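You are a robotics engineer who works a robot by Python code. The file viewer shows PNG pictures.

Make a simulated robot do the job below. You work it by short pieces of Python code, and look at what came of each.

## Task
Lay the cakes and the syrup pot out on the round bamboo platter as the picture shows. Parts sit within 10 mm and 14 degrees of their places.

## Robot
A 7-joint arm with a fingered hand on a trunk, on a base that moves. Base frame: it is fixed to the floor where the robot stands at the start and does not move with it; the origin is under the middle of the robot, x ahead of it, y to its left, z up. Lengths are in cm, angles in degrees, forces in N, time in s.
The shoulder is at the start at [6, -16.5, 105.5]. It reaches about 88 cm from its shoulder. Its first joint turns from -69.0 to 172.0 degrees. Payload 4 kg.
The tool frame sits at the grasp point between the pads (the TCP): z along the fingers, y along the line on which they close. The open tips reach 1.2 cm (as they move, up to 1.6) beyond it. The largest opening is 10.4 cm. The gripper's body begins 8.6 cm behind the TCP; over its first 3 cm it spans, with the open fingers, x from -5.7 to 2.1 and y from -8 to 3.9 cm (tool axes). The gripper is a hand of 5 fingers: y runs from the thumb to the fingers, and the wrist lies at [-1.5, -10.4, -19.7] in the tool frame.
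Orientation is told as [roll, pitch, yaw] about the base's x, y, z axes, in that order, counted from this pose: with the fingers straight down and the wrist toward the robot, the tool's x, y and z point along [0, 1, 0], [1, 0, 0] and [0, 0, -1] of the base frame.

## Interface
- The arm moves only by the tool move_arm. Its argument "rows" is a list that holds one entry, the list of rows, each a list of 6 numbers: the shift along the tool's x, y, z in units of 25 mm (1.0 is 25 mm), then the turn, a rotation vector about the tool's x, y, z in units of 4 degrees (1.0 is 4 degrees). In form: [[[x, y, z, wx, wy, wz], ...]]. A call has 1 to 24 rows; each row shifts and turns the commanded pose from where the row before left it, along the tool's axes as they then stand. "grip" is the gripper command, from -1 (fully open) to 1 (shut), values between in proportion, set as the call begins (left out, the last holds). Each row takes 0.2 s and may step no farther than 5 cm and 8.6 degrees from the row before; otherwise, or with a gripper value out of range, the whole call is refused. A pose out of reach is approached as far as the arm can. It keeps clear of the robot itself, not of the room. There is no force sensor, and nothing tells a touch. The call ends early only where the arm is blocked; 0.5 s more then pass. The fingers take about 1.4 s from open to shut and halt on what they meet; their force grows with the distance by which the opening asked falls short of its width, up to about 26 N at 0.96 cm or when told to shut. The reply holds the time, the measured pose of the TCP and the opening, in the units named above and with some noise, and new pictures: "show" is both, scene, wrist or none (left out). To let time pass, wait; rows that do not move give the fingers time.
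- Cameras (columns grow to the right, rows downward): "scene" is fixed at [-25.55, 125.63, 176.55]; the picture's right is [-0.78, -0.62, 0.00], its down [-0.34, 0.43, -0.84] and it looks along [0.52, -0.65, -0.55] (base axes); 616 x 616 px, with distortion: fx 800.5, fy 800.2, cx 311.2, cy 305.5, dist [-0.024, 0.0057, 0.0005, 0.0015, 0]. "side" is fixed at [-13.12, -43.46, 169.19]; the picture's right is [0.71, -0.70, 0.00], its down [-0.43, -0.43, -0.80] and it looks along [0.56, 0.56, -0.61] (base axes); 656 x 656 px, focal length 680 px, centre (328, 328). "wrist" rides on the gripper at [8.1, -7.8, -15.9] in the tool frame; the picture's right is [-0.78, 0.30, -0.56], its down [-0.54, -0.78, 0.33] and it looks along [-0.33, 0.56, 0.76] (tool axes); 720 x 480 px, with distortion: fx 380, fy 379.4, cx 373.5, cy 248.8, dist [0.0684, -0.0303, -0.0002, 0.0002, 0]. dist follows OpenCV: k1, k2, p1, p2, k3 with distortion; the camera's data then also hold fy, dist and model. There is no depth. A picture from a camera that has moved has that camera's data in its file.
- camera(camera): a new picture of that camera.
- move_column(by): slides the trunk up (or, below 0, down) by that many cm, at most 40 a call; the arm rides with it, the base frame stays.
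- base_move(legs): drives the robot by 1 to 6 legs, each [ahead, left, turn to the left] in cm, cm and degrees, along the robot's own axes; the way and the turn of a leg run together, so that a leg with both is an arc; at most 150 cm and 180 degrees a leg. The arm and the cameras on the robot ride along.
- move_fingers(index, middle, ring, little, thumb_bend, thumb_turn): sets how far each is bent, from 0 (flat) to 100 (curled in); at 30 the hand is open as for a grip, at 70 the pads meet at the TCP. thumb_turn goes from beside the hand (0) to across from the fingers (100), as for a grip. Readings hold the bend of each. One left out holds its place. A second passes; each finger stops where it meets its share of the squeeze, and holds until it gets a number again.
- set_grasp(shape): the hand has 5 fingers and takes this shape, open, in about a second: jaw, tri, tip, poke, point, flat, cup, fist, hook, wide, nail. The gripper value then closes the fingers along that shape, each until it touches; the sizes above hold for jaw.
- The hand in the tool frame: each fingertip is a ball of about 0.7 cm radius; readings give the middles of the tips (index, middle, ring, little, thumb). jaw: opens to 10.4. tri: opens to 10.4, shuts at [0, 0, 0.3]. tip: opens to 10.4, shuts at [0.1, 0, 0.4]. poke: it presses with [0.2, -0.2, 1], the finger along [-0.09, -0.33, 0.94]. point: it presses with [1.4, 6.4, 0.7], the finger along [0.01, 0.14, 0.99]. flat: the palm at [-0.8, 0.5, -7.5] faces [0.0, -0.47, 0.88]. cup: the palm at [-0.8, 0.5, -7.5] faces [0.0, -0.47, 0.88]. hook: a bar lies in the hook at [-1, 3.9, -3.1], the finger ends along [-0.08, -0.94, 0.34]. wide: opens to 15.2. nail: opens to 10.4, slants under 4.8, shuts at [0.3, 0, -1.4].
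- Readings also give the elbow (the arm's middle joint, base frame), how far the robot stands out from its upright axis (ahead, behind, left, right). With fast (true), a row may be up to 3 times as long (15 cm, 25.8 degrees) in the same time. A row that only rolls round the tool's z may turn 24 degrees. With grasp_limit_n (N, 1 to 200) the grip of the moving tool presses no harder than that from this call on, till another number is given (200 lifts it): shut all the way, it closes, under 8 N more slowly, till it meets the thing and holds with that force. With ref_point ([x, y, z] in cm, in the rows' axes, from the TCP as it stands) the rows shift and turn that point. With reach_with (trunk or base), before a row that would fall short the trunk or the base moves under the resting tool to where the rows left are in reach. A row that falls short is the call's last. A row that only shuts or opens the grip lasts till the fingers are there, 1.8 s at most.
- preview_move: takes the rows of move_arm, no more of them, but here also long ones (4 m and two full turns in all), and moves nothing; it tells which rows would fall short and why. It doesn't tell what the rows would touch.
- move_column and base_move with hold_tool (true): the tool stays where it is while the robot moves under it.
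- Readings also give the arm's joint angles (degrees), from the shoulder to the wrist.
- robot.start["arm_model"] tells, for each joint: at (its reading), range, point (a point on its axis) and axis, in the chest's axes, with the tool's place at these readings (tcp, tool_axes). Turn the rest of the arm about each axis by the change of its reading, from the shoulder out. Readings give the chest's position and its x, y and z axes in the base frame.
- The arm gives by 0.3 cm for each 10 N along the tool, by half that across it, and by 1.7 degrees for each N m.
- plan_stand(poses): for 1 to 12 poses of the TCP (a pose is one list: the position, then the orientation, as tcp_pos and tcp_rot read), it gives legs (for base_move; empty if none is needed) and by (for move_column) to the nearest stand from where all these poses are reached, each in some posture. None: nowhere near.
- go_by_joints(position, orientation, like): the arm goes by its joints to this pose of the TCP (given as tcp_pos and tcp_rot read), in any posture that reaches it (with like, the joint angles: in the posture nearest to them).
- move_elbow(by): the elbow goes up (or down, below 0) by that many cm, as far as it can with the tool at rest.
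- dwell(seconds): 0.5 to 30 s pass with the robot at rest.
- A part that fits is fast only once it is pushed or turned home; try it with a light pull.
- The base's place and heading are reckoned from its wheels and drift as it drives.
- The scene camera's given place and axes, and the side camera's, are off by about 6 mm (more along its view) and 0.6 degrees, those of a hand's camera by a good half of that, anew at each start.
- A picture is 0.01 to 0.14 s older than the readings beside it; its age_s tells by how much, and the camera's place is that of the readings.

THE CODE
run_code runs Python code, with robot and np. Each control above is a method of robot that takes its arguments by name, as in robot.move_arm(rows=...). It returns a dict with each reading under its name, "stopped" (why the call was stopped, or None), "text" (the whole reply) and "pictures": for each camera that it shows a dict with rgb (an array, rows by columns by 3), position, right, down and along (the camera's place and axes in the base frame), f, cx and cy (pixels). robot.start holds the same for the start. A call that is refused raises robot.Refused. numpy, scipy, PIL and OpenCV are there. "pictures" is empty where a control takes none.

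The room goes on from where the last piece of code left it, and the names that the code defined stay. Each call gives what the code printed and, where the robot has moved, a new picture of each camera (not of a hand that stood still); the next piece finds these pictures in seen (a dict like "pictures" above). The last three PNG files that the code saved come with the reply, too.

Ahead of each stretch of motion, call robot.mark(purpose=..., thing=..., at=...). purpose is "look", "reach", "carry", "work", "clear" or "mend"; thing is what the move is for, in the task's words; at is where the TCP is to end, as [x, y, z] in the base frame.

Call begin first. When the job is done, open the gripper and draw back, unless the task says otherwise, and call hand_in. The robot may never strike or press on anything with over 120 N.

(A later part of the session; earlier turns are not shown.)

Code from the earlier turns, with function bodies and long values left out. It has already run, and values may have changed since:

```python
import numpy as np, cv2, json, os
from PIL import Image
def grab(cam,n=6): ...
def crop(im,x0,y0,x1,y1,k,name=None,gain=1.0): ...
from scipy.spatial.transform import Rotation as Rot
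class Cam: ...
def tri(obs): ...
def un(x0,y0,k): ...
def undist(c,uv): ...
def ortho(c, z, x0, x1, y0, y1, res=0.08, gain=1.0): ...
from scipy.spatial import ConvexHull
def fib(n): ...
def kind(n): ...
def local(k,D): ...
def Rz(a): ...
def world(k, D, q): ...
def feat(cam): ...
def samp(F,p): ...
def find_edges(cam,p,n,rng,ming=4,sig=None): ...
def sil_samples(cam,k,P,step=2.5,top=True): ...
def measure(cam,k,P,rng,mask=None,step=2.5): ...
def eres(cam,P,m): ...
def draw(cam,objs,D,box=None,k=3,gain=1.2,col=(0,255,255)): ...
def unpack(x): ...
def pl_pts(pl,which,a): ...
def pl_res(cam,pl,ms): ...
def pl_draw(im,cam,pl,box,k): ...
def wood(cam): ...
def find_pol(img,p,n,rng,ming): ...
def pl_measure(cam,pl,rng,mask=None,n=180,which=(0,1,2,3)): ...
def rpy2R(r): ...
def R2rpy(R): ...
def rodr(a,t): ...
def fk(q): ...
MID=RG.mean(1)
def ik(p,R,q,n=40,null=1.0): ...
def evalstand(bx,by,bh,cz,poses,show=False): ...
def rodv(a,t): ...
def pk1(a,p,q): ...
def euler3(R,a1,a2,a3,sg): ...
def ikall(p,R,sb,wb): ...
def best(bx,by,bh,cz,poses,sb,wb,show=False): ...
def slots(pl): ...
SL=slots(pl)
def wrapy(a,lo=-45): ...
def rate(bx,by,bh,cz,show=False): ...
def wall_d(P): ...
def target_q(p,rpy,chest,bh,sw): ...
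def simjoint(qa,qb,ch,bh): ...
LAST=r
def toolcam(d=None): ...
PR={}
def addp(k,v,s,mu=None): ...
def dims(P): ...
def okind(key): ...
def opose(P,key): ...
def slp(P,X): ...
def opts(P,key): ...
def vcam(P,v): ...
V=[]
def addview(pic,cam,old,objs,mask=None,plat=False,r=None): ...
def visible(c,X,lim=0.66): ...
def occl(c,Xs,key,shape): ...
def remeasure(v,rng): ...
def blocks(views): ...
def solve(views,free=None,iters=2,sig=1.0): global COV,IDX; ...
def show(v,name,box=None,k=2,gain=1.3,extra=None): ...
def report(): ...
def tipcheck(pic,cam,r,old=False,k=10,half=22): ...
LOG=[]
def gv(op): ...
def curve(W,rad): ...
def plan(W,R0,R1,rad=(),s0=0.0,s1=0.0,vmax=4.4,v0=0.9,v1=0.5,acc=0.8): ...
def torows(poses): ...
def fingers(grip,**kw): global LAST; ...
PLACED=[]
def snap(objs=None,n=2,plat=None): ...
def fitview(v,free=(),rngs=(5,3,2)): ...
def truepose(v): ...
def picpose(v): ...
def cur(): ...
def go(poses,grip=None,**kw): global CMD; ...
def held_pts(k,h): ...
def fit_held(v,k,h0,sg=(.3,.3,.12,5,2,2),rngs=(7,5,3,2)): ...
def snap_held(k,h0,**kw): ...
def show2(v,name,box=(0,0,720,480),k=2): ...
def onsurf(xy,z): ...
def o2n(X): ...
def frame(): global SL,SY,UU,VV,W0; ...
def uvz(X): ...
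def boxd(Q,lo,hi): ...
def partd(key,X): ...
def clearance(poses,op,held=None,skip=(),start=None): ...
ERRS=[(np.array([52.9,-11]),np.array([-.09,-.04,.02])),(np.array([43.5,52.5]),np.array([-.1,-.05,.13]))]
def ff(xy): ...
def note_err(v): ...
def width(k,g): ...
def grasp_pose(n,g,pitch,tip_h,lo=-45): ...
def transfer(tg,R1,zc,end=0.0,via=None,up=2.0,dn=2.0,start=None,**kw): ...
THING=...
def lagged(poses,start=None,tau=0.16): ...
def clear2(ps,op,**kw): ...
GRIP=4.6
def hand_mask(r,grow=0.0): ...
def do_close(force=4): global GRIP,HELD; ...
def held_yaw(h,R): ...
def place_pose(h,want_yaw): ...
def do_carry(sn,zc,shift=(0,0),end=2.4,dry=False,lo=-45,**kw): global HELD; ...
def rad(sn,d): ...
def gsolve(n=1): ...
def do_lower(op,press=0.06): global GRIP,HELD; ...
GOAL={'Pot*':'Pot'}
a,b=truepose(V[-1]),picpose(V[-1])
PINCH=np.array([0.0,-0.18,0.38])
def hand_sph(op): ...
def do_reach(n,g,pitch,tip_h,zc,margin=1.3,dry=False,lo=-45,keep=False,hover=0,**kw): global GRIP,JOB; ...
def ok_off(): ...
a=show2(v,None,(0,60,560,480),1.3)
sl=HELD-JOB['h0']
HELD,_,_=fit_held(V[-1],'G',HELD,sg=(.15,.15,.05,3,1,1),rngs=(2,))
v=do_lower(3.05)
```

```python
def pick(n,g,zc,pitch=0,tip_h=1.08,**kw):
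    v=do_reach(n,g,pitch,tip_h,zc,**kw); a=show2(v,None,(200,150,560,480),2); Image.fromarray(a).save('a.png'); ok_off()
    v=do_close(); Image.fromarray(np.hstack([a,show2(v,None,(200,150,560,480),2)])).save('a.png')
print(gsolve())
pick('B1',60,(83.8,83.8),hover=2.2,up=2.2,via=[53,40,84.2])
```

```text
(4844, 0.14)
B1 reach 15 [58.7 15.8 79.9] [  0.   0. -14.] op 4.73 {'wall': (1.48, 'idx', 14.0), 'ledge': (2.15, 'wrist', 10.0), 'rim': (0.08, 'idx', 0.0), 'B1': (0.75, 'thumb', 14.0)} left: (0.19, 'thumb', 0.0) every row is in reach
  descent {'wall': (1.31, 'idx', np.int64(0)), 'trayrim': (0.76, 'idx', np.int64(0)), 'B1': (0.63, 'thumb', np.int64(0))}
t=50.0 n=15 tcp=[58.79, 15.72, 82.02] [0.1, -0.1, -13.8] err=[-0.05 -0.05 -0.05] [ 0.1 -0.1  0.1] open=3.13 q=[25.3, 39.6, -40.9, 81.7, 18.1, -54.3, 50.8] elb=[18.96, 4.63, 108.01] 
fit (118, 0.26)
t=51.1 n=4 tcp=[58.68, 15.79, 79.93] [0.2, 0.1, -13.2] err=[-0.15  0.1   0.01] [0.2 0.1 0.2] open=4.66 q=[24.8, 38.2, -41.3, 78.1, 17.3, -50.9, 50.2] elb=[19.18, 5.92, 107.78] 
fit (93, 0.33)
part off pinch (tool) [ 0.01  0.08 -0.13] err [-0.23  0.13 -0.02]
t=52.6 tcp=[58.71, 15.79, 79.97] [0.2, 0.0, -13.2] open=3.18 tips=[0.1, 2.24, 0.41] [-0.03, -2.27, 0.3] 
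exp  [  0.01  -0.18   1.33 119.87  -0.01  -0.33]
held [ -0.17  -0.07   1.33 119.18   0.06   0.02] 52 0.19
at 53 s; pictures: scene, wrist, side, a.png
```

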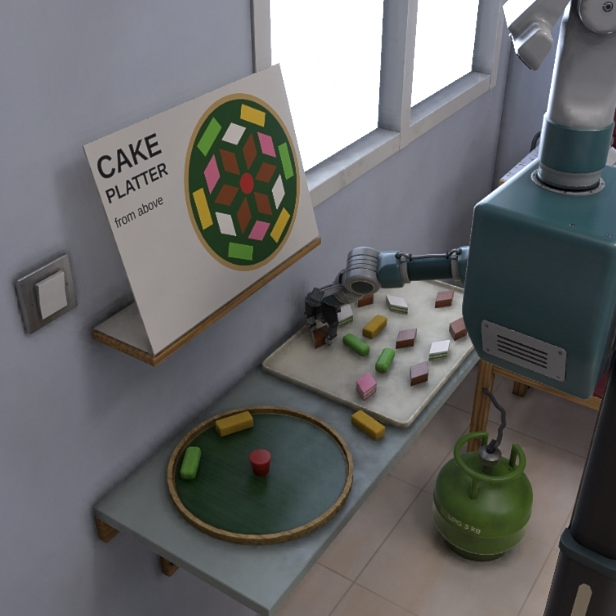

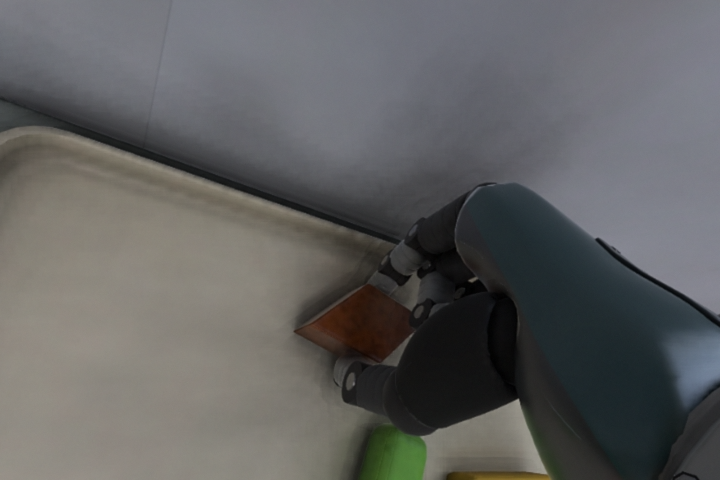

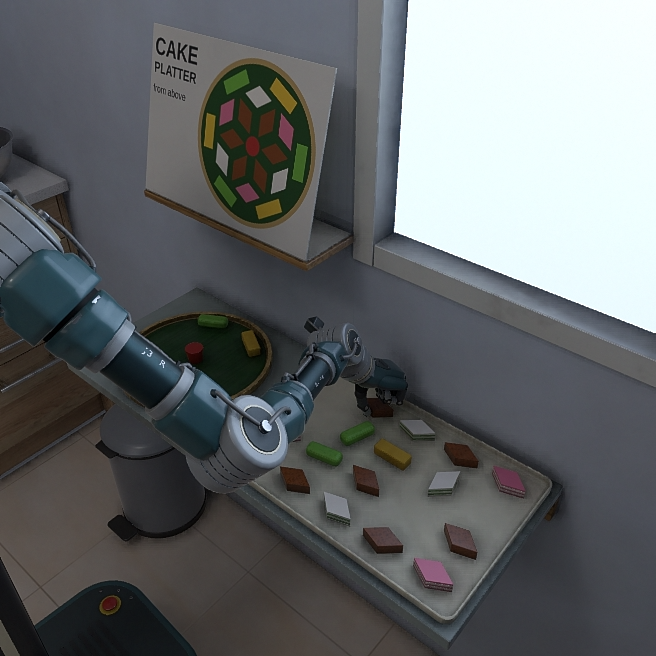

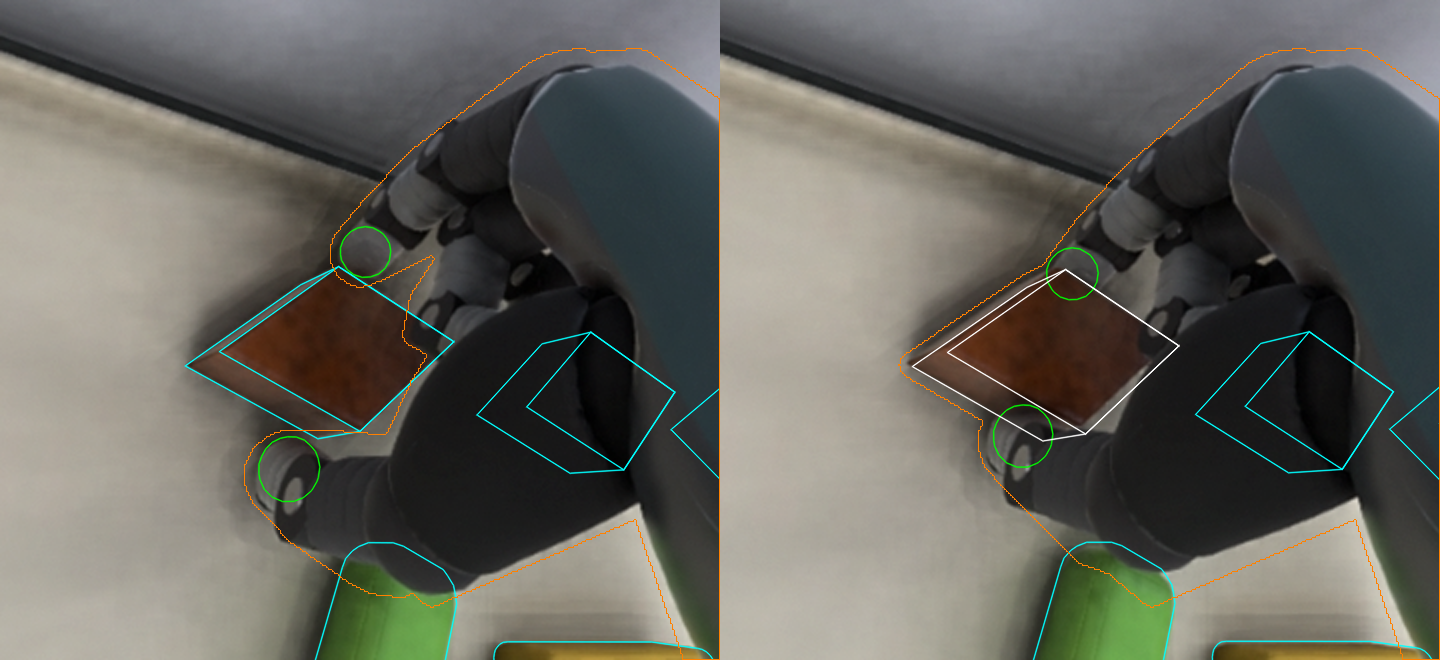

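```python
_sil=sil_samples
def sil_samples(cam,k,P,step=2.5,top=True):
    if cam.fx>400 or k not in('B','W','P'): return _sil(cam,k,P,step,top)
    uv=cam.proj(P); hv=ConvexHull(uv).vertices; hs={frozenset(e) for e in zip(hv,np.roll(hv,-1))}; E=[]
    for i in range(4):
        j=(i+1)%4; d=uv[j]-uv[i]; n=np.array([d[1],-d[0]])/np.linalg.norm(d); wv=abs(((uv[i+4]+uv[j+4]-uv[i]-uv[j])/2)@n)
        if frozenset((i,j)) in hs: E.append((i,j))
        elif wv>7: E+=[(i,j)]+([(i+4,j+4)] if frozenset((i+4,j+4)) in hs else [])
        else: E.append((i,j)) if k!='B' or wv<1.5 else None
        if frozenset((i,i+4)) in hs and np.linalg.norm(uv[i]-uv[i+4])>10: E.append((i,i+4))
    I=[];J=[];T=[];N=[]
    for i,j in E:
        d=uv[j]-uv[i]; l=np.linalg.norm(d); m=int((l-5)/step)+1 if l>6 else 0
        for t in (l/2+(np.arange(m)-(m-1)/2)*step)/l: I.append(i);J.append(j);T.append(t);N.append([d[1]/l,-d[0]/l])
    return np.array(I,int),np.array(J,int),np.array(T)[:,None],np.array(N)
HELD,n_,e_=fit_held(V[-1],'B',np.array([0,-.18,1.4,119.9,0,0]),sg=(.15,.25,.08,4,1.5,1.5),rngs=(4,3,2)); print(HELD.round(2),n_,e_); JOB['h0']=HELD.copy()
def carry(sn,zc,**kw):
    global HELD
    v=do_carry(sn,zc,**kw); a=show2(v,None,(0,60,560,480),1.3); JOB['img']=a; Image.fromarray(a).save('a.png')
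    sl=HELD-JOB['h0']; assert np.abs(sl[:3]).max()<0.3 and np.abs(sl[3:]).max()<6
    gsolve(); HELD,_,_=fit_held(V[-1],JOB['k'],HELD,sg=(.15,.15,.05,3,1,1),rngs=(2,))
def lower(op,**kw):
    v=do_lower(op,**kw); Image.fromarray(np.hstack([JOB['img'],show2(v,None,(0,60,560,480),1.3)])).save('a.png')
for w in V[2:]:
    if w['cam']=='wrist': remeasure(w,2)
print(gsolve(2),PR['dia'].round(2),PR['z'].round(2),PR['pl'].round(2))
carry('B@330',(83.6,84.2),via=[52,34,84.0])
```

```text
[  0.    -0.02   1.42 119.93  -0.07  -0.12] 59 0.12
(5069, 0.14) [6.87 3.98 1.87 1.98] [78.48 78.  ] [43.5  52.58 15.73 14.94 14.57 79.6  78.6  78.09]
B@330 carry 14 [48.7 50.1 80. ] [ 0.  0. 35.] {'wall': (1.48, 'idx', 0.0), 'ledge': (2.89, 'wrist', 5.0), 'Pot*': (0.57, 'held', 13.0)} every row is in reach 
  descent {'Pot*': (0.58, 'held', np.int64(0))}
t=56.0 n=14 tcp=[48.47, 50.22, 82.5] [-0.1, 0.2, 34.9] err=[-0.24  0.05  0.13] [-0.2  0.1  0.2] open=3.15 q=[30.8, 19.0, -63.4, 90.9, 17.9, -56.6, 30.1] elb=[23.49, 16.15, 104.45] 
held [ -0.05   0.01   1.4  119.3    0.95   0.26] 59 0.12
fit (226, 0.17)
err [-0.34  0.07  0.21] slip [-0.05  0.02 -0.02 -0.63  1.02  0.38]
at 56 s; pictures: scene, wrist, side, a.png
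```

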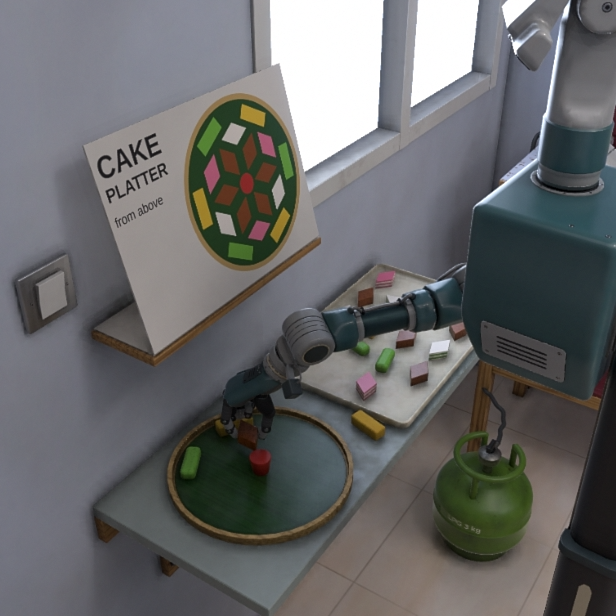

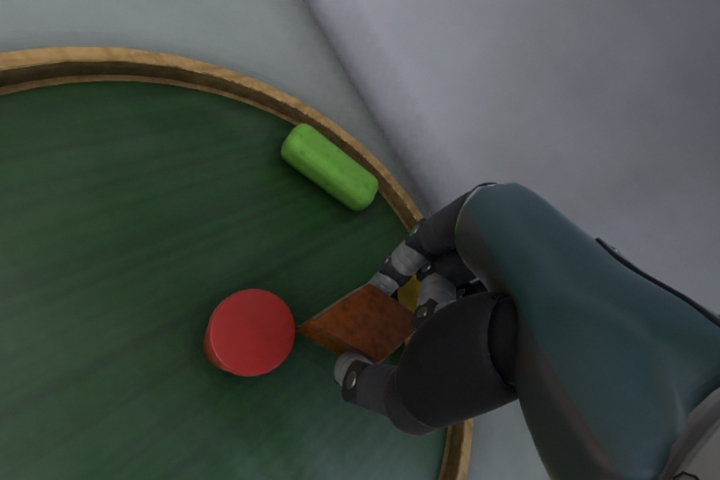

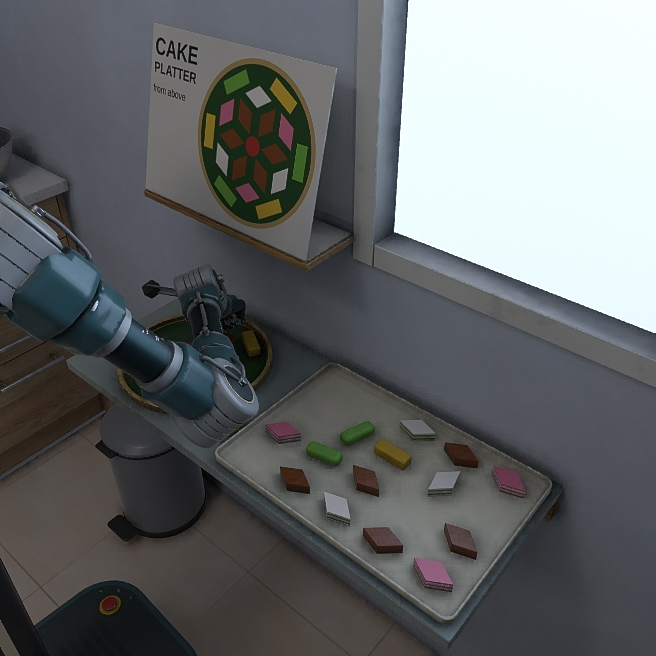

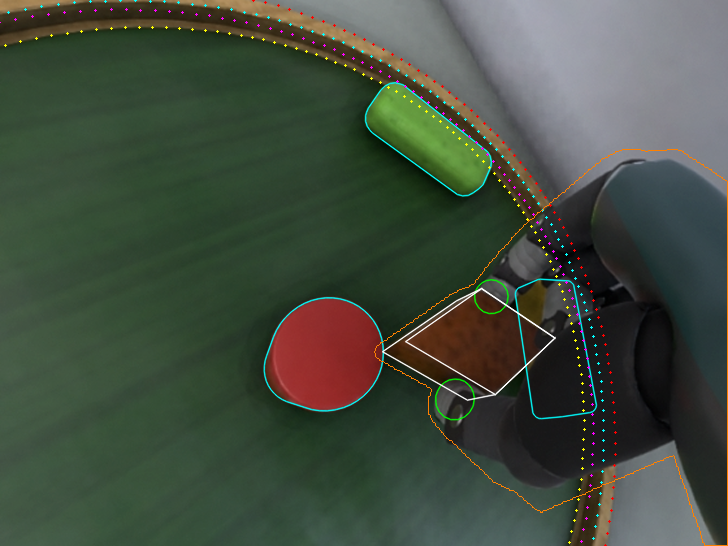

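```python
def status():
    for k in PLACED:
        o=PR['o'+k]; s=SL[GOAL[k]]; print(f"{k:5s}{GOAL[k]:7s} off {(o[:2]-s[:2]).round(2)} = {np.linalg.norm(o[:2]-s[:2]):.2f} cm, {0 if k=='Pot*' else (o[2]-s[3]+90)%180-90:.1f} deg")
status(); tp,tR=truepose(V[-1]); print(clearance([(tp,tR)],3.2,held=('B',HELD),start=(tp,tR)))
lower(4.73)
```

```text
Pot* Pot     off [-0.01 -0.  ] = 0.01 cm, 0.0 deg
Y1*  Y@330   off [-0.18  0.14] = 0.23 cm, -0.1 deg
G1*  G@30    off [-0.09  0.04] = 0.10 cm, -0.2 deg
{'Pot*': (0.24, 'held', np.int64(0))}
lower [ 0.23 -0.06 -2.65] turn 0.4 {}
t=57.3 n=5 tcp=[48.71, 50.06, 80.06] [0.3, 0.0, 35.1] err=[-0.23 -0.05  0.34] [0.2 0.2 0. ] open=3.18 q=[29.8, 18.0, -63.7, 86.0, 17.5, -51.9, 29.1] elb=[22.99, 16.86, 104.04] 
t=59.1 tcp=[48.86, 50.14, 79.89] [0.2, 0.0, 35.1] open=4.66 tips=[-0.01, 2.98, 0.44] [-0.03, -3.2, 0.3] 
fit (290, 0.15)
B1 placed: off slot [ 0.08 -0.03] deg -0.4
at 59 s; pictures: scene, wrist, side, a.png
```

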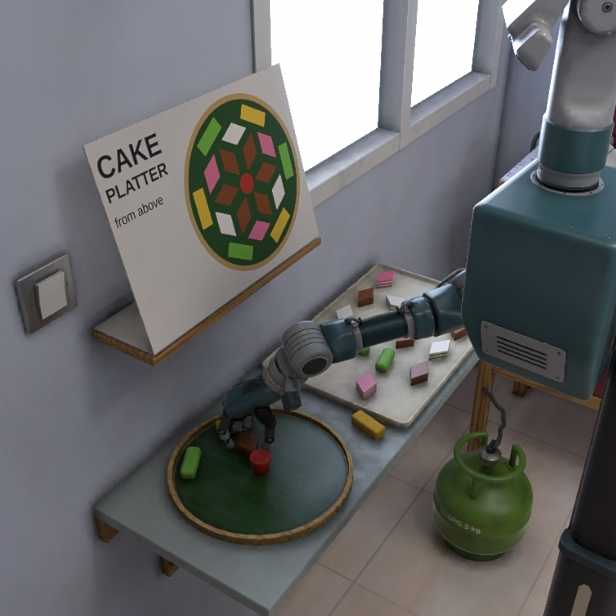

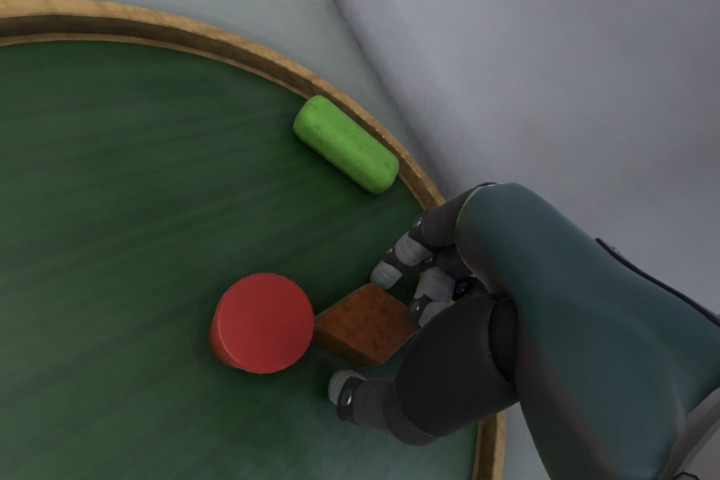

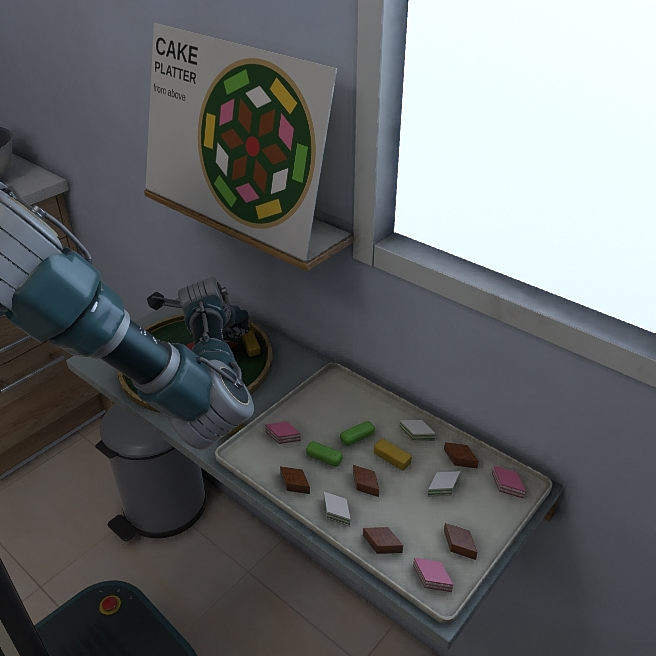

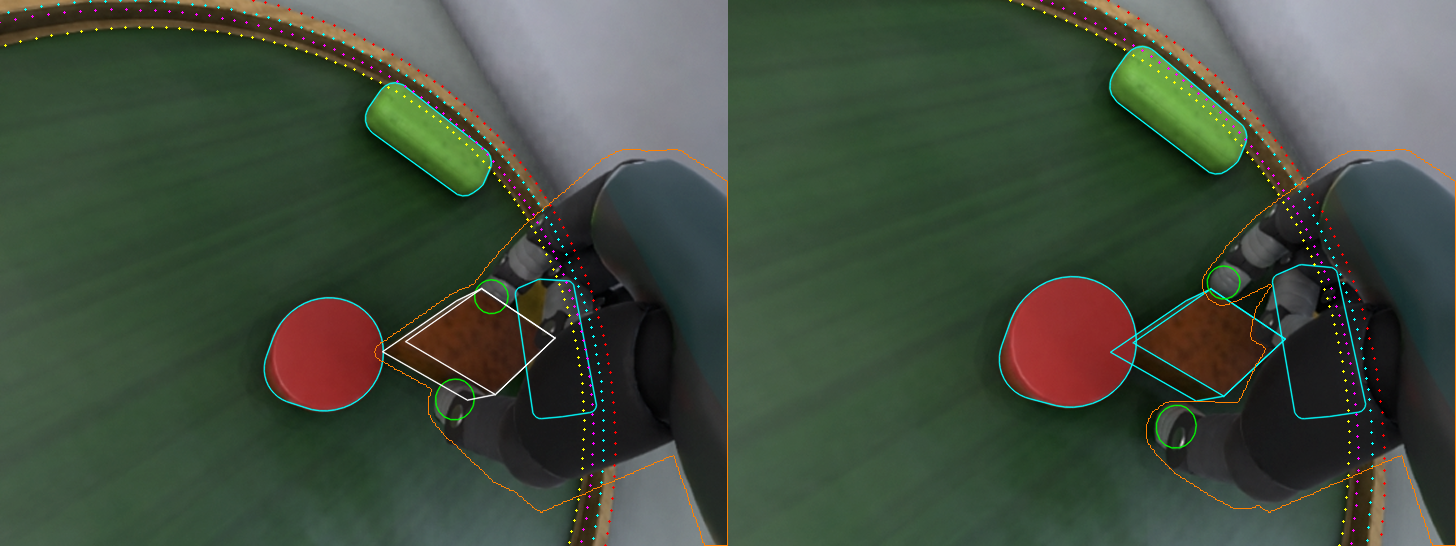

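```python
def tang(sn,d): a=rad(sn,d); return np.array([-a[1],a[0]])
def simplan(seq,verbose=True):
    global PLACED
    keep=list(PLACED); tmp=[]
    for n,sn,g,sh,th,lo in seq:
        q=SL[sn].copy(); q[:2]+=sh; k=kind(n); R=rpy2R([0,0,wrapy(q[3]+g,lo)]); tg=onsurf(q[:2],q[2]+th)-R@np.array([0,-0.08,0.38]); w=width(k,g); out=[]
        for op in(w-0.25,w+0.5,w+1.3):
            c=clearance([(tg,R)],op,start=(tg+[0,0,2],R)); out.append({a:(b[0],b[1]) for a,b in c.items() if b[0]<0.7})
        print(n,sn,round(R2rpy(R)[2]),np.linalg.norm(sh).round(2),*out)
        PR['o'+n+'*']=q[[0,1,3]]; PLACED.append(n+'*'); tmp.append('o'+n+'*')
    for t in tmp: del PR[t]
    PLACED[:]=keep
Z=np.zeros(2)
SEQ=[('W1','W@0',60,rad('W@0',0.3),1.15,-45),('B3','B@30',-60,tang('B@30',0.25),1.3,-45),('P2','P@60',60,tang('P@60',0.0),1.15,-45),('B2','B@90',60,tang('B@90',0.1),1.2,-45),
('W2','W@120',60,Z,1.15,-45),('B6','B@150',60,tang('B@150',-0.15),1.15,-45),
('P1','P@300',-60,Z,1.15,-45),('B4','B@270',-60,Z,1.2,-45),('W3','W@240',-60,Z,1.15,-45),('B5','B@210',-60,Z,1.2,-45),('P3','P@180',-60,rad('P@180',0.35),1.35,-45),
('G2','G@270',0,Z,1.2,-45),('Y3','Y@90',0,Z,1.25,-45),('G3','G@150',0,Z,1.2,-45),('Y2','Y@210',0,Z,1.25,-45)]
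simplan(SEQ)
```

```text
W1 W@0 -25 0.3 {} {} {}
B3 B@30 -25 0.25 {'W1*': (0.39, 'idx')} {'W1*': (0.15, 'idx')} {'W1*': (-0.11, 'idx')}
P2 P@60 35 0.0 {} {} {'G1*': (0.6, 'idx')}
B2 B@90 -25 0.1 {'B3*': (0.49, 'idx')} {'B3*': (0.22, 'idx')} {'B3*': (0.01, 'idx')}
W2 W@120 95 0.0 {} {} {}
B6 B@150 35 0.15 {'B2*': (0.38, 'idx')} {'B2*': (0.13, 'idx')} {'B2*': (-0.08, 'idx')}
P1 P@300 -25 0.0 {'Y1*': (0.62, 'idx')} {'Y1*': (0.6, 'idx')} {'Y1*': (0.6, 'idx')}
B4 B@270 35 0.0 {'B1*': (0.63, 'idx')} {'B1*': (0.34, 'idx')} {'B1*': (0.1, 'idx')}
W3 W@240 95 0.0 {} {} {}
B5 B@210 -25 0.0 {'B4*': (0.59, 'idx')} {'B4*': (0.3, 'idx')} {'B4*': (0.08, 'idx')}
P3 P@180 35 0.35 {'B6*': (0.47, 'idx')} {'B6*': (0.25, 'idx')} {'B6*': (-0.15, 'idx')}
G2 G@270 5 0.0 {} {} {}
Y3 Y@90 5 0.0 {} {} {}
G3 G@150 65 0.0 {} {} {}
Y2 Y@210 125 0.0 {} {} {}
at 59 s; pictures: none, as the robot has not moved
```

```python
PINCH=np.array([0.0,-0.1,0.38])
pick('W1',60,(84.0,83.8),tip_h=1.2,up=2.3,dn=2.2); im1=np.array(Image.open('a.png')); Image.fromarray(im1).save('b.png')
carry('W@0',(83.8,83.8),shift=rad('W@0',0.3),via=[53,30,84.0])
```

```text
W1 reach 17 [59.4  6.6 80.1] [  0.   0. -13.] op 4.73 {'wall': (1.21, 'idx', 15.0), 'trayrim': (0.67, 'idx', 16.0), 'W1': (0.5, 'thumb', 15.0)} left: (0.61, 'thumb', 0.0) every row is in reach
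t=63.0 n=17 tcp=[59.48, 6.61, 80.0] [0.2, 0.0, -13.3] err=[-0.1   0.07 -0.04] [ 0.2 -0.   0.2] open=4.66 q=[26.8, 44.8, -41.2, 70.0, 29.3, -41.7, 40.3] elb=[18.89, 2.38, 110.35] 
fit (115, 0.26)
part off pinch (tool) [-0.   -0.04 -0.04] err [-0.11  0.08 -0.03]
t=64.6 tcp=[59.52, 6.61, 79.99] [0.2, 0.0, -13.3] open=2.97 tips=[-0.04, 2.17, 0.41] [0.06, -2.42, 0.28] 
exp  [ -0.    -0.1    1.54 120.06   0.16  -0.07]
held [ -0.04  -0.02   1.54 118.89  -1.97   0.23] 69 0.39
W@0 carry 16 [52.8 53.4 80.2] [  0.   0. -24.] {'wall': (1.47, 'idx', 0.0), 'ledge': (2.55, 'wrist', 13.0), 'Y1*': (0.72, 'held', 15.0)} every row is in reach 
  descent {'Y1*': (0.77, 'held', np.int64(0))}
t=69.1 n=16 tcp=[52.92, 53.44, 82.52] [-0.3, 0.2, -24.0] err=[-0.11  0.1   0.08] [-0.2  0.3  0.2] open=3.0 q=[35.1, -3.0, -63.5, 68.8, -7.2, -85.6, 85.8] elb=[25.89, 28.98, 104.74] 
held [  0.01  -0.12   1.5  120.23  -2.99  -2.11] 85 0.13
fit (205, 0.16)
err [-0.06  0.04 -0.  ] slip [ 0.05 -0.1  -0.04  1.33 -1.01 -2.34]
at 69 s; pictures: scene, wrist, side, b.png, a.png
```

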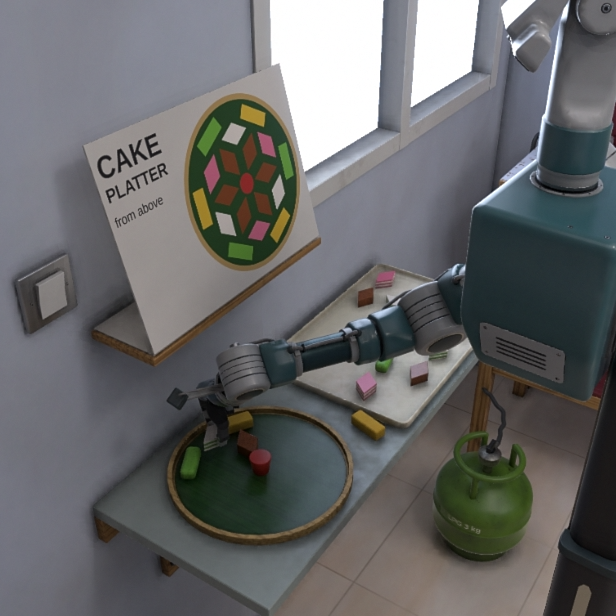

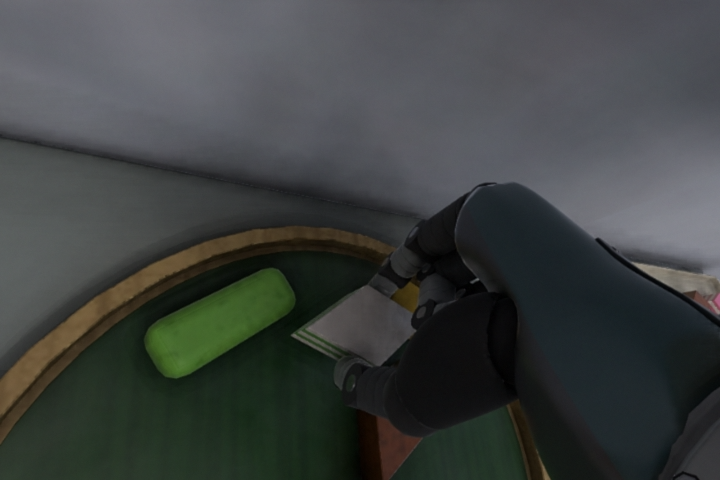

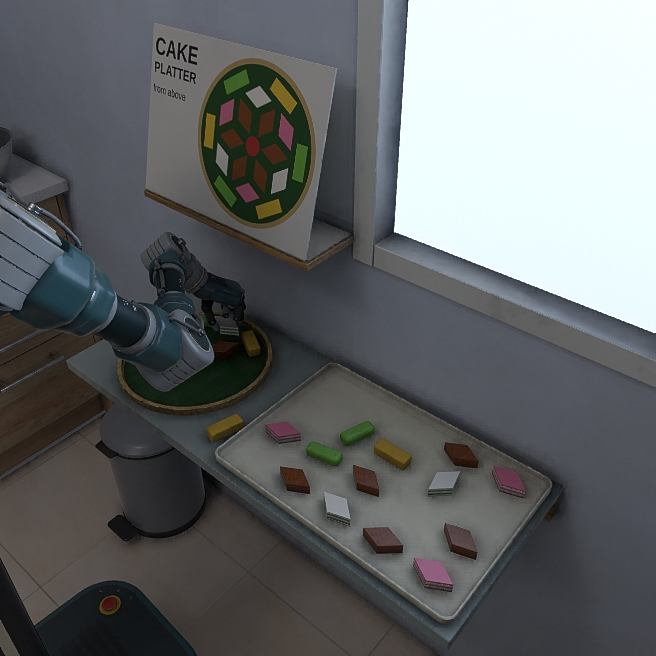

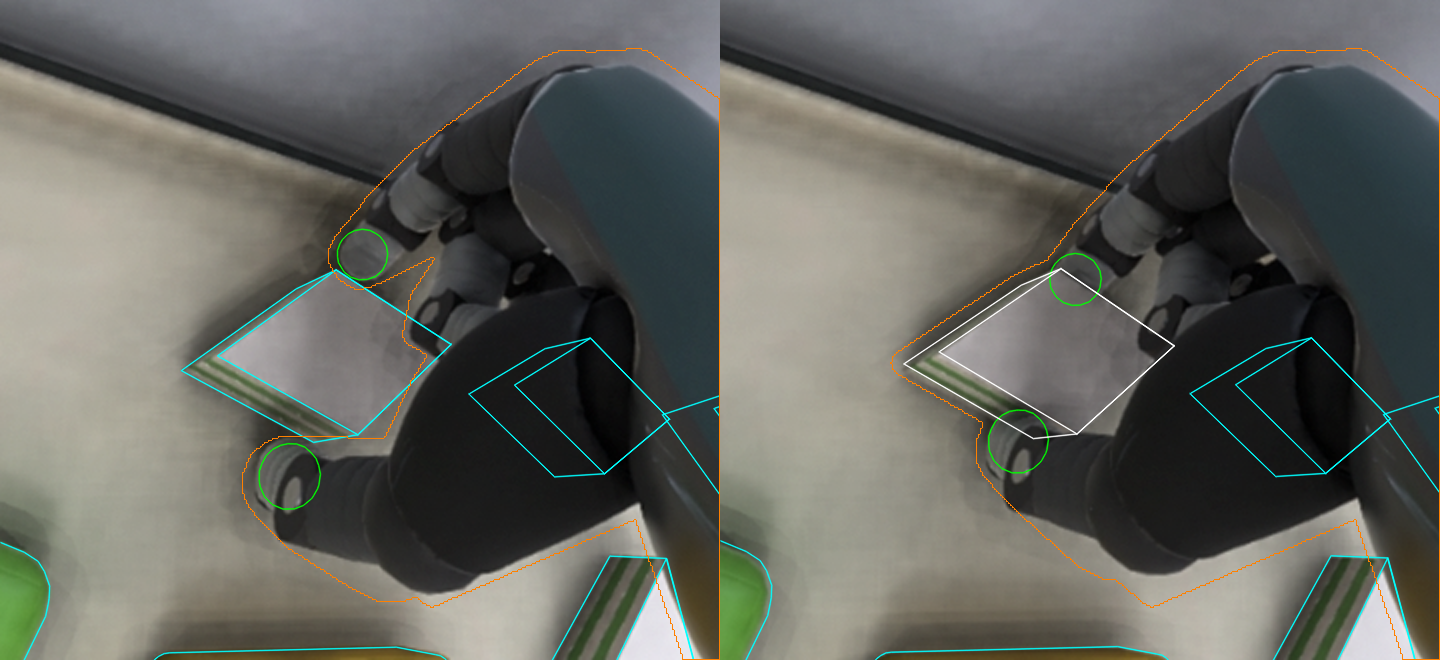

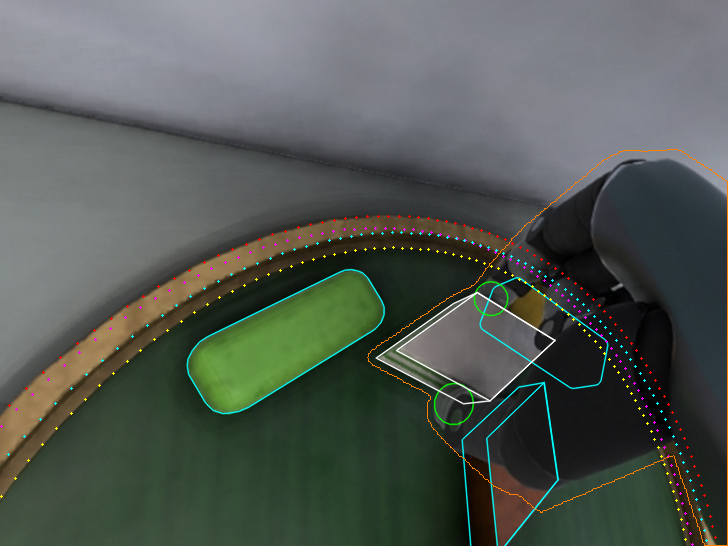

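```python
lower(4.73); Image.open('a.png').save('c.png')
def do_carry(sn,zc,shift=(0,0),end=2.4,dry=False,lo=-45,hoff=(0,0),**kw):
    global HELD
    q=SL[sn].copy(); q[:2]+=shift; JOB.update(slot=sn,goal=q,shift=np.array(shift,float)); JOB['pyaw']=wrapy(q[3]+JOB['g'],lo); k=JOB['k']
    tg,R1=place_pose(HELD,JOB['pyaw']); ho=np.r_[hoff,0]; ps=transfer(tg+ho-ff(tg),R1,zc,end=end,**kw)
    w=width(k,JOB['g'])-0.25; cl=clear2(ps,w,held=(k,HELD)); pv=robot.preview_move(rows=[torows(ps)])['text'].split('\n')[0]
    print(sn,'carry',len(ps),tg.round(1),R2rpy(R1).round(0),cl,pv,'\n  descent',clearance([(tg,R1)],w,held=(k,HELD),start=(tg+ho+[0,0,end],R1)))
    if dry: return ps
    assert pv.startswith('every') and min([c[0] for c in cl.values()]+[1])>0.15
    robot.mark(purpose='carry',thing=THING[k],at=[float(x) for x in tg.round(1)])
    go(ps); v,HELD=snap_held(k,HELD,sg=(.15,.15,.1,3,2,2)); print('fit',fitview(v)); note_err(v); print('err',ERRS[-1][1].round(2),'slip',(HELD-JOB['h0']).round(2)); return v
gsolve()
pick('B3',-60,(84.0,84.0),tip_h=1.3,up=2.3,dn=2.2); Image.open('a.png').save('b.png')
carry('B@30',(84.2,84.6),shift=tang('B@30',0.25),hoff=rad('B@30',0.3),via=[45,40,84.6])
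```

```text
lower [-0.03 -0.09 -2.4 ] turn -1.5 {'Y1*': (0.7, 'idx', np.int64(0))}
t=70.4 n=4 tcp=[53.01, 53.27, 80.23] [-0.3, 0.1, -25.6] err=[0.01 0.02 0.18] [-0.2  0.2  0.1] open=3.0 q=[38.5, -2.4, -70.9, 64.2, -1.8, -83.2, 93.0] elb=[27.27, 28.9, 105.87] 
t=71.9 tcp=[52.98, 53.3, 80.23] [-0.2, 0.2, -25.5] open=4.64 tips=[-0.01, 3.1, 0.36] [0.0, -3.19, 0.33] 
fit (285, 0.13)
W1 placed: off slot [ 0.29 -0.02] deg 0.1
B3 reach 16 [36.  14.1 80.2] [ 0.  0. 35.] op 4.73 {'B3': (0.51, 'thumb', 15.5), 'Y1*': (0.68, 'idx', 0.0)} left: (0.58, 'thumb', 0.0) every row is in reach
t=75.4 n=16 tcp=[36.2, 14.02, 80.13] [0.1, 0.2, 34.9] err=[ 0.1  -0.01 -0.02] [-0.   0.2  0.2] open=4.64 q=[30.7, 76.3, -85.1, 105.9, 19.3, -11.1, 43.2] elb=[11.69, -7.39, 123.56] 
fit (276, 0.21)
part off pinch (tool) [ 0.12 -0.04 -0.01] err [-0.03 -0.03  0.01]
t=77.0 tcp=[36.19, 13.98, 80.13] [0.0, 0.2, 34.9] open=3.0 tips=[0.01, 2.02, 0.37] [-0.02, -2.51, 0.32] 
exp  [ 0.12 -0.1   1.67 59.61 -0.16 -0.06]
held [ 0.18 -0.21  1.67 61.49  2.75  4.63] 105 0.36
B@30 carry 15 [48.2 55.8 80.3] [  0.   0. -27.] {'Pot*': (0.15, 'held', 14.0)} every row is in reach 
  descent {'Pot*': (0.89, 'held', np.int64(0)), 'W1*': (0.3, 'idx', np.int64(0))}
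Traceback (most recent call last):
  File "code45", line 15, in <module>
    carry('B@30',(84.2,84.6),shift=tang('B@30',0.25),hoff=rad('B@30',0.3),via=[45,40,84.6])
    ~~~~~^^^^^^^^^^^^^^^^^^^^^^^^^^^^^^^^^^^^^^^^^^^^^^^^^^^^^^^^^^^^^^^^^^^^^^^^^^^^^^^^^^
  File "code41", line 20, in carry
    v=do_carry(sn,zc,**kw); a=show2(v,None,(0,60,560,480),1.3); JOB['img']=a; Image.fromarray(a).save('a.png')
  File "code45", line 10, in do_carry
    assert pv.startswith('every') and min([c[0] for c in cl.values()]+[1])>0.15
           ^^^^^^^^^^^^^^^^^^^^^^^^^^^^^^^^^^^^^^^^^^^^^^^^^^^^^^^^^^^^^^^^^^^^
AssertionError
at 77 s; pictures: scene, wrist, side, c.png, a.png, b.png
```

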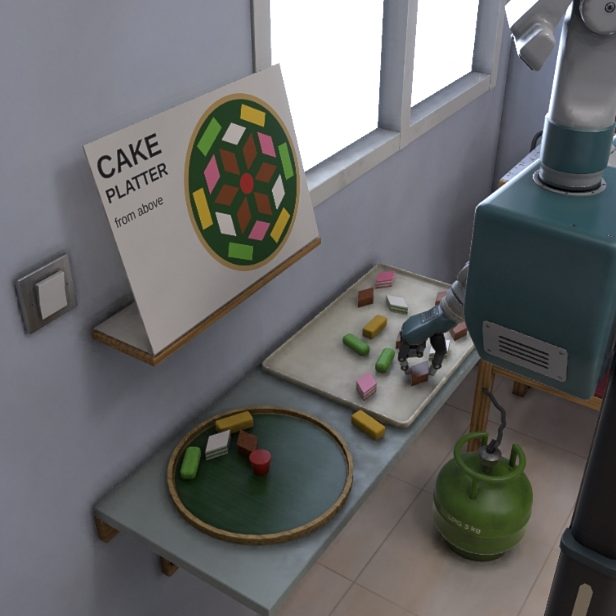

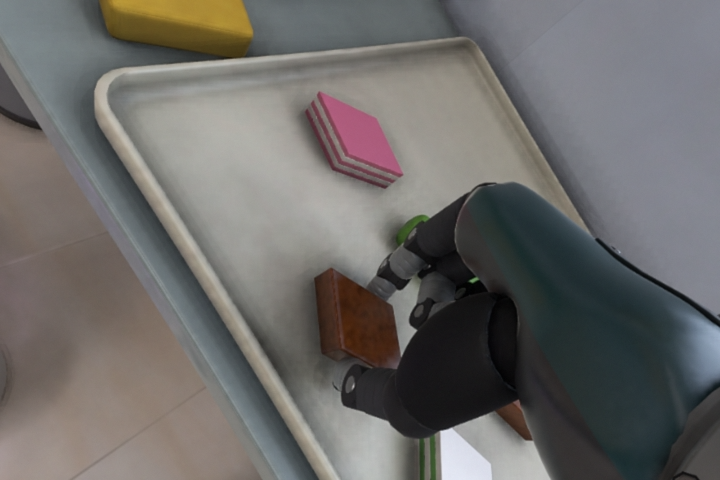

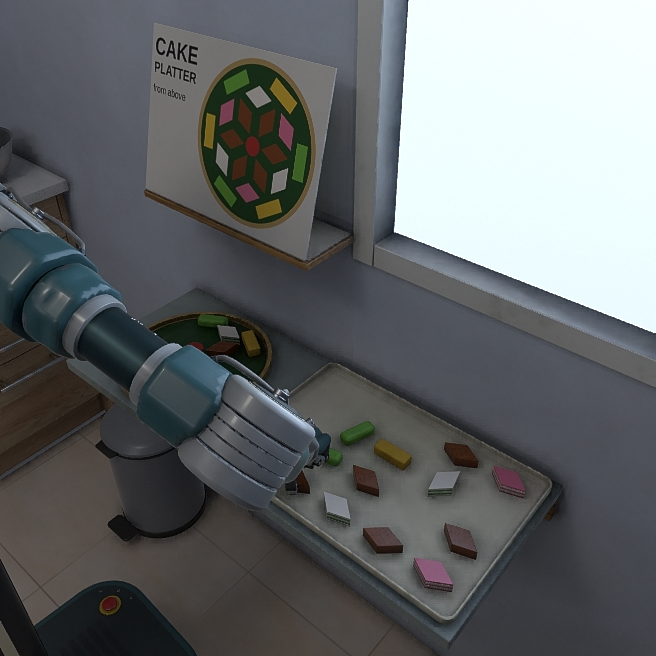

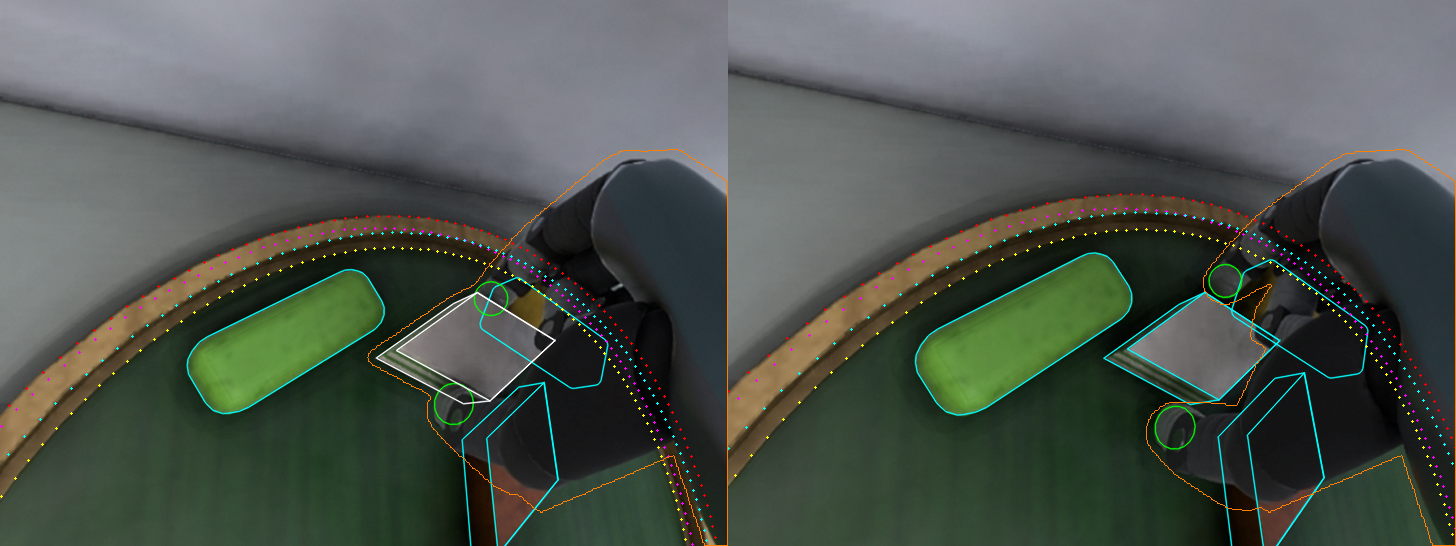

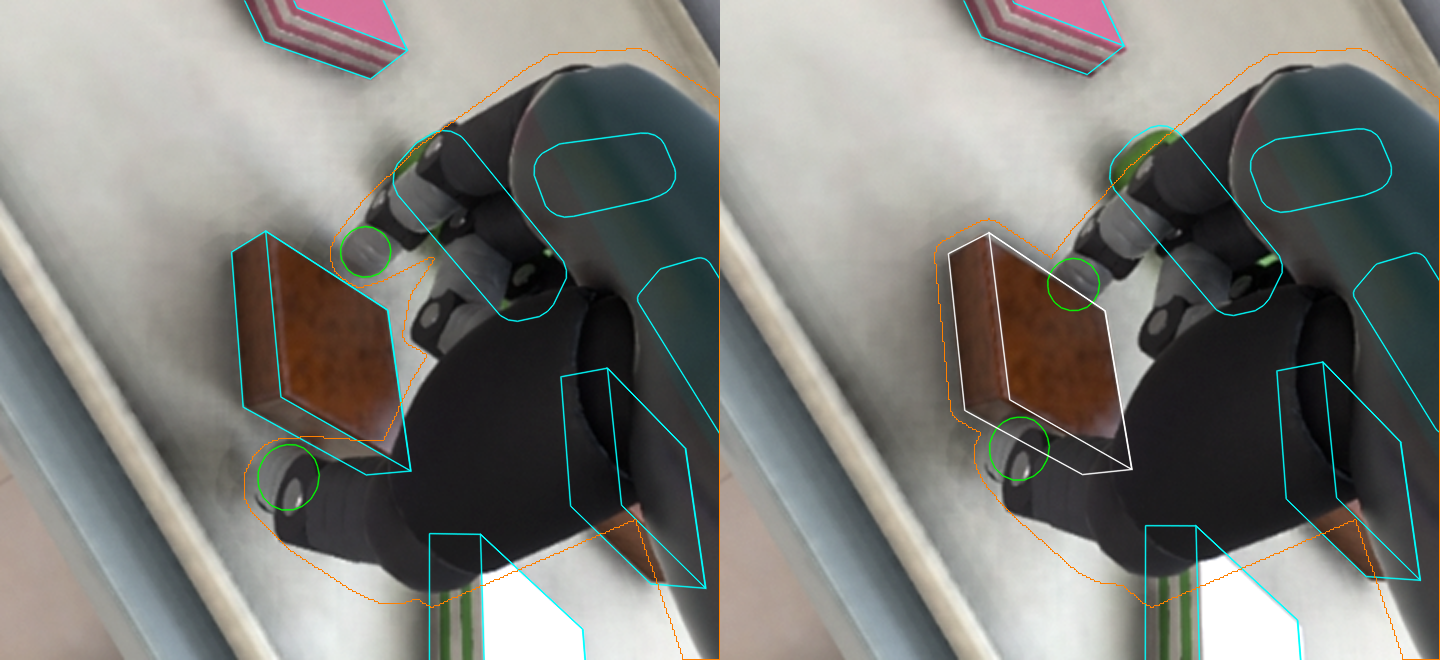

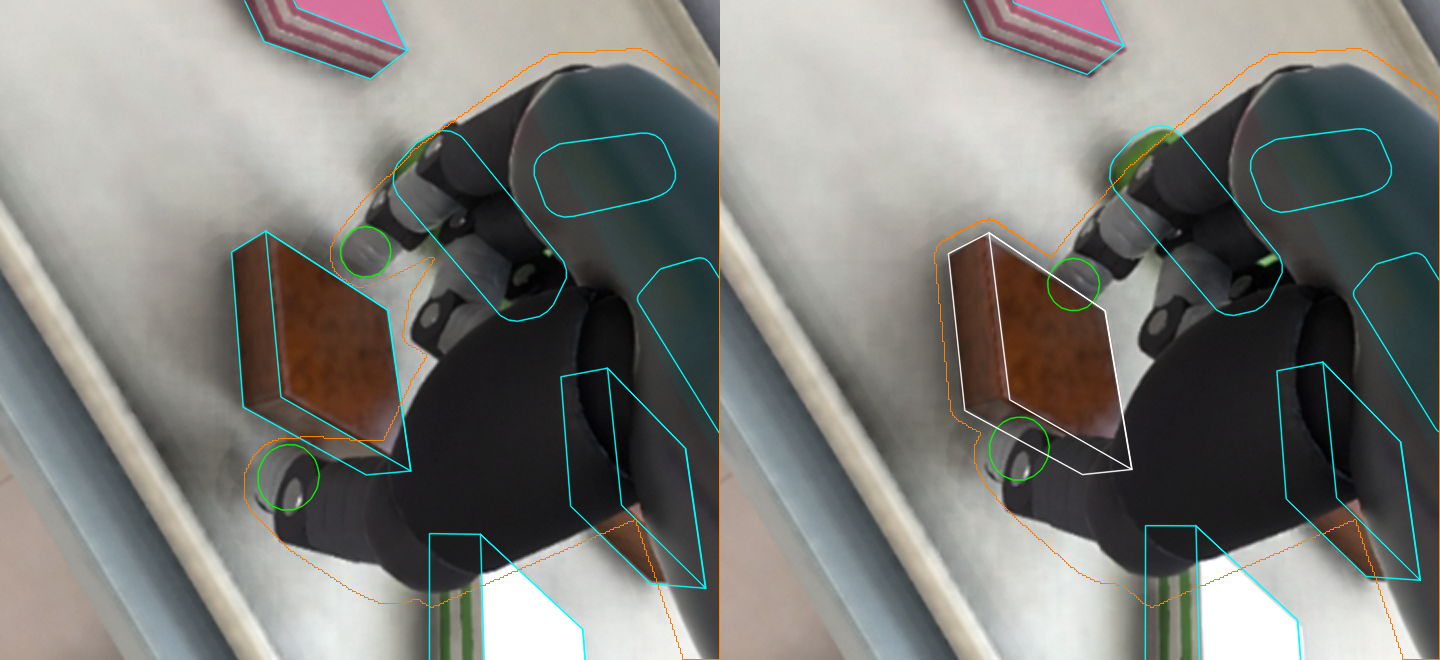

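```python
_sil2=sil_samples
def sil_samples(cam,k,P,step=2.5,top=True):
    I,J,T,N=_sil2(cam,k,P,step,top)
    if cam.fx<400 and k=='B' and len(I):
        hv=ConvexHull(cam.proj(P)).vertices; hs={frozenset(e) for e in zip(hv,np.roll(hv,-1))}
        ok=np.array([frozenset((i,j)) in hs for i,j in zip(I,J)]); return I[ok],J[ok],T[ok],N[ok]
    return I,J,T,N
HELD,n_,e_=fit_held(V[-1],'B',np.array([0.12,-.1,1.67,59.6,-.1,0]),sg=(.15,.25,.05,4,.5,.5),rngs=(4,3,2)); print(HELD.round(2),n_,e_); JOB['h0']=HELD.copy()
CH=np.array(LAST['chest position']); CR=np.array(LAST['chest axes']).T
def simarm(q,poses,start,Wt=np.ones(7),kn=0.0,qn=None,sub=3):
    q=np.array(q,float); out=[]; p0,R0=start
    pf,Rf,_,_=fk(q); dp=pf-CR.T@(p0-CH)
    for p1,R1 in poses:
        w=Rot.from_matrix(R0.T@R1).as_rotvec()
        for t in np.linspace(0,1,sub+1)[1:]:
            p=CR.T@(p0*(1-t)+p1*t-CH)+dp; R=CR.T@R0@Rot.from_rotvec(w*t).as_matrix()
            pp,RR,ps,ax=fk(q); e=np.r_[(p-pp)/30,Rot.from_matrix(R@RR.T).as_rotvec()]
            J=np.vstack([np.cross(ax,pp-ps).T/30,ax.T]); Ji=(J/Wt).T@np.linalg.inv((J/Wt)@J.T+1e-5*np.eye(6))
            dq=Ji@e
            if kn: dq+=(np.eye(7)-Ji@J)@(kn/sub*np.radians((MID if qn is None else qn)-q))
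            q=q+np.degrees(dq)
        out.append(q.copy()); p0,R0=p1,R1
    return np.array(out)
DATA=[]; prev=None
for l in LOG:
    if prev is not None and l['poses'] is not None and len(l['poses'])>8: DATA.append((prev['joint angles'],l['poses'],(np.array(prev['tcp_pos']),rpy2R(prev['tcp_rot'])),np.array(l['r']['joint angles'])))
    prev=l['r']
for d in DATA: print(np.round(d[0]),'->',d[3].round(0),'minnorm diff',(simarm(*d[:3])[-1]-d[3]).round(0))
```

```text
[ 0.11 -0.21  1.69 60.71 -0.1   0.01] 75 0.11
[ 12.  42.   2.  58.  51. -44. -16.] -> [ 13.   8. -50.  98.  -6. -69.  35.] minnorm diff [ -8.  -9.  11.  -0.  -6.   1. -12.]
[ 12.   8. -50.  94.  -6. -65.  36.] -> [ 15.  23. -28.  84.   1. -54.  41.] minnorm diff [ 0.  0. -0. -0.  0.  0.  0.]
[ 15.  23. -28.  84.   1. -54.  41.] -> [ 25.  -1. -48.  75. -23. -81.  76.] minnorm diff [-5. -6. 10. -0. -9.  3. -7.]
[ 26.  -0. -52.  71. -21. -79.  81.] -> [ 12.  40. -43. 102.   2. -59.  62.] minnorm diff [ 0.  0. -1. -0.  0.  1.  0.]
[ 12.  39. -43.  98.   0. -56.  62.] -> [ 36.   4. -65.  73.  12. -49.  32.] minnorm diff [ 0. -0. -0. -0.  0. -0. -0.]
[ 35.   3. -65.  68.  11. -45.  33.] -> [ 25.  40. -41.  82.  18. -54.  51.] minnorm diff [ 0. -0.  1. -1.  0.  0. -1.]
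[ 25.  38. -41.  78.  17. -51.  50.] -> [ 31.  19. -63.  91.  18. -57.  30.] minnorm diff [-0. -0.  1. -1.  0.  0. -0.]
[ 30.  18. -64.  86.  18. -52.  29.] -> [ 27.  45. -41.  70.  29. -42.  40.] minnorm diff [ 0. -0. -0. -1.  1.  0. -0.]
[ 27.  45. -41.  70.  29. -42.  40.] -> [ 35.  -3. -64.  69.  -7. -86.  86.] minnorm diff [-4. -3.  7. -0. -6.  1. -5.]
[ 38.  -2. -71.  64.  -2. -83.  93.] -> [ 31.  76. -85. 106.  19. -11.  43.] minnorm diff [-1.  0.  1. -0. -1.  1.  0.]
at 77 s; pictures: none, as the robot has not moved
```

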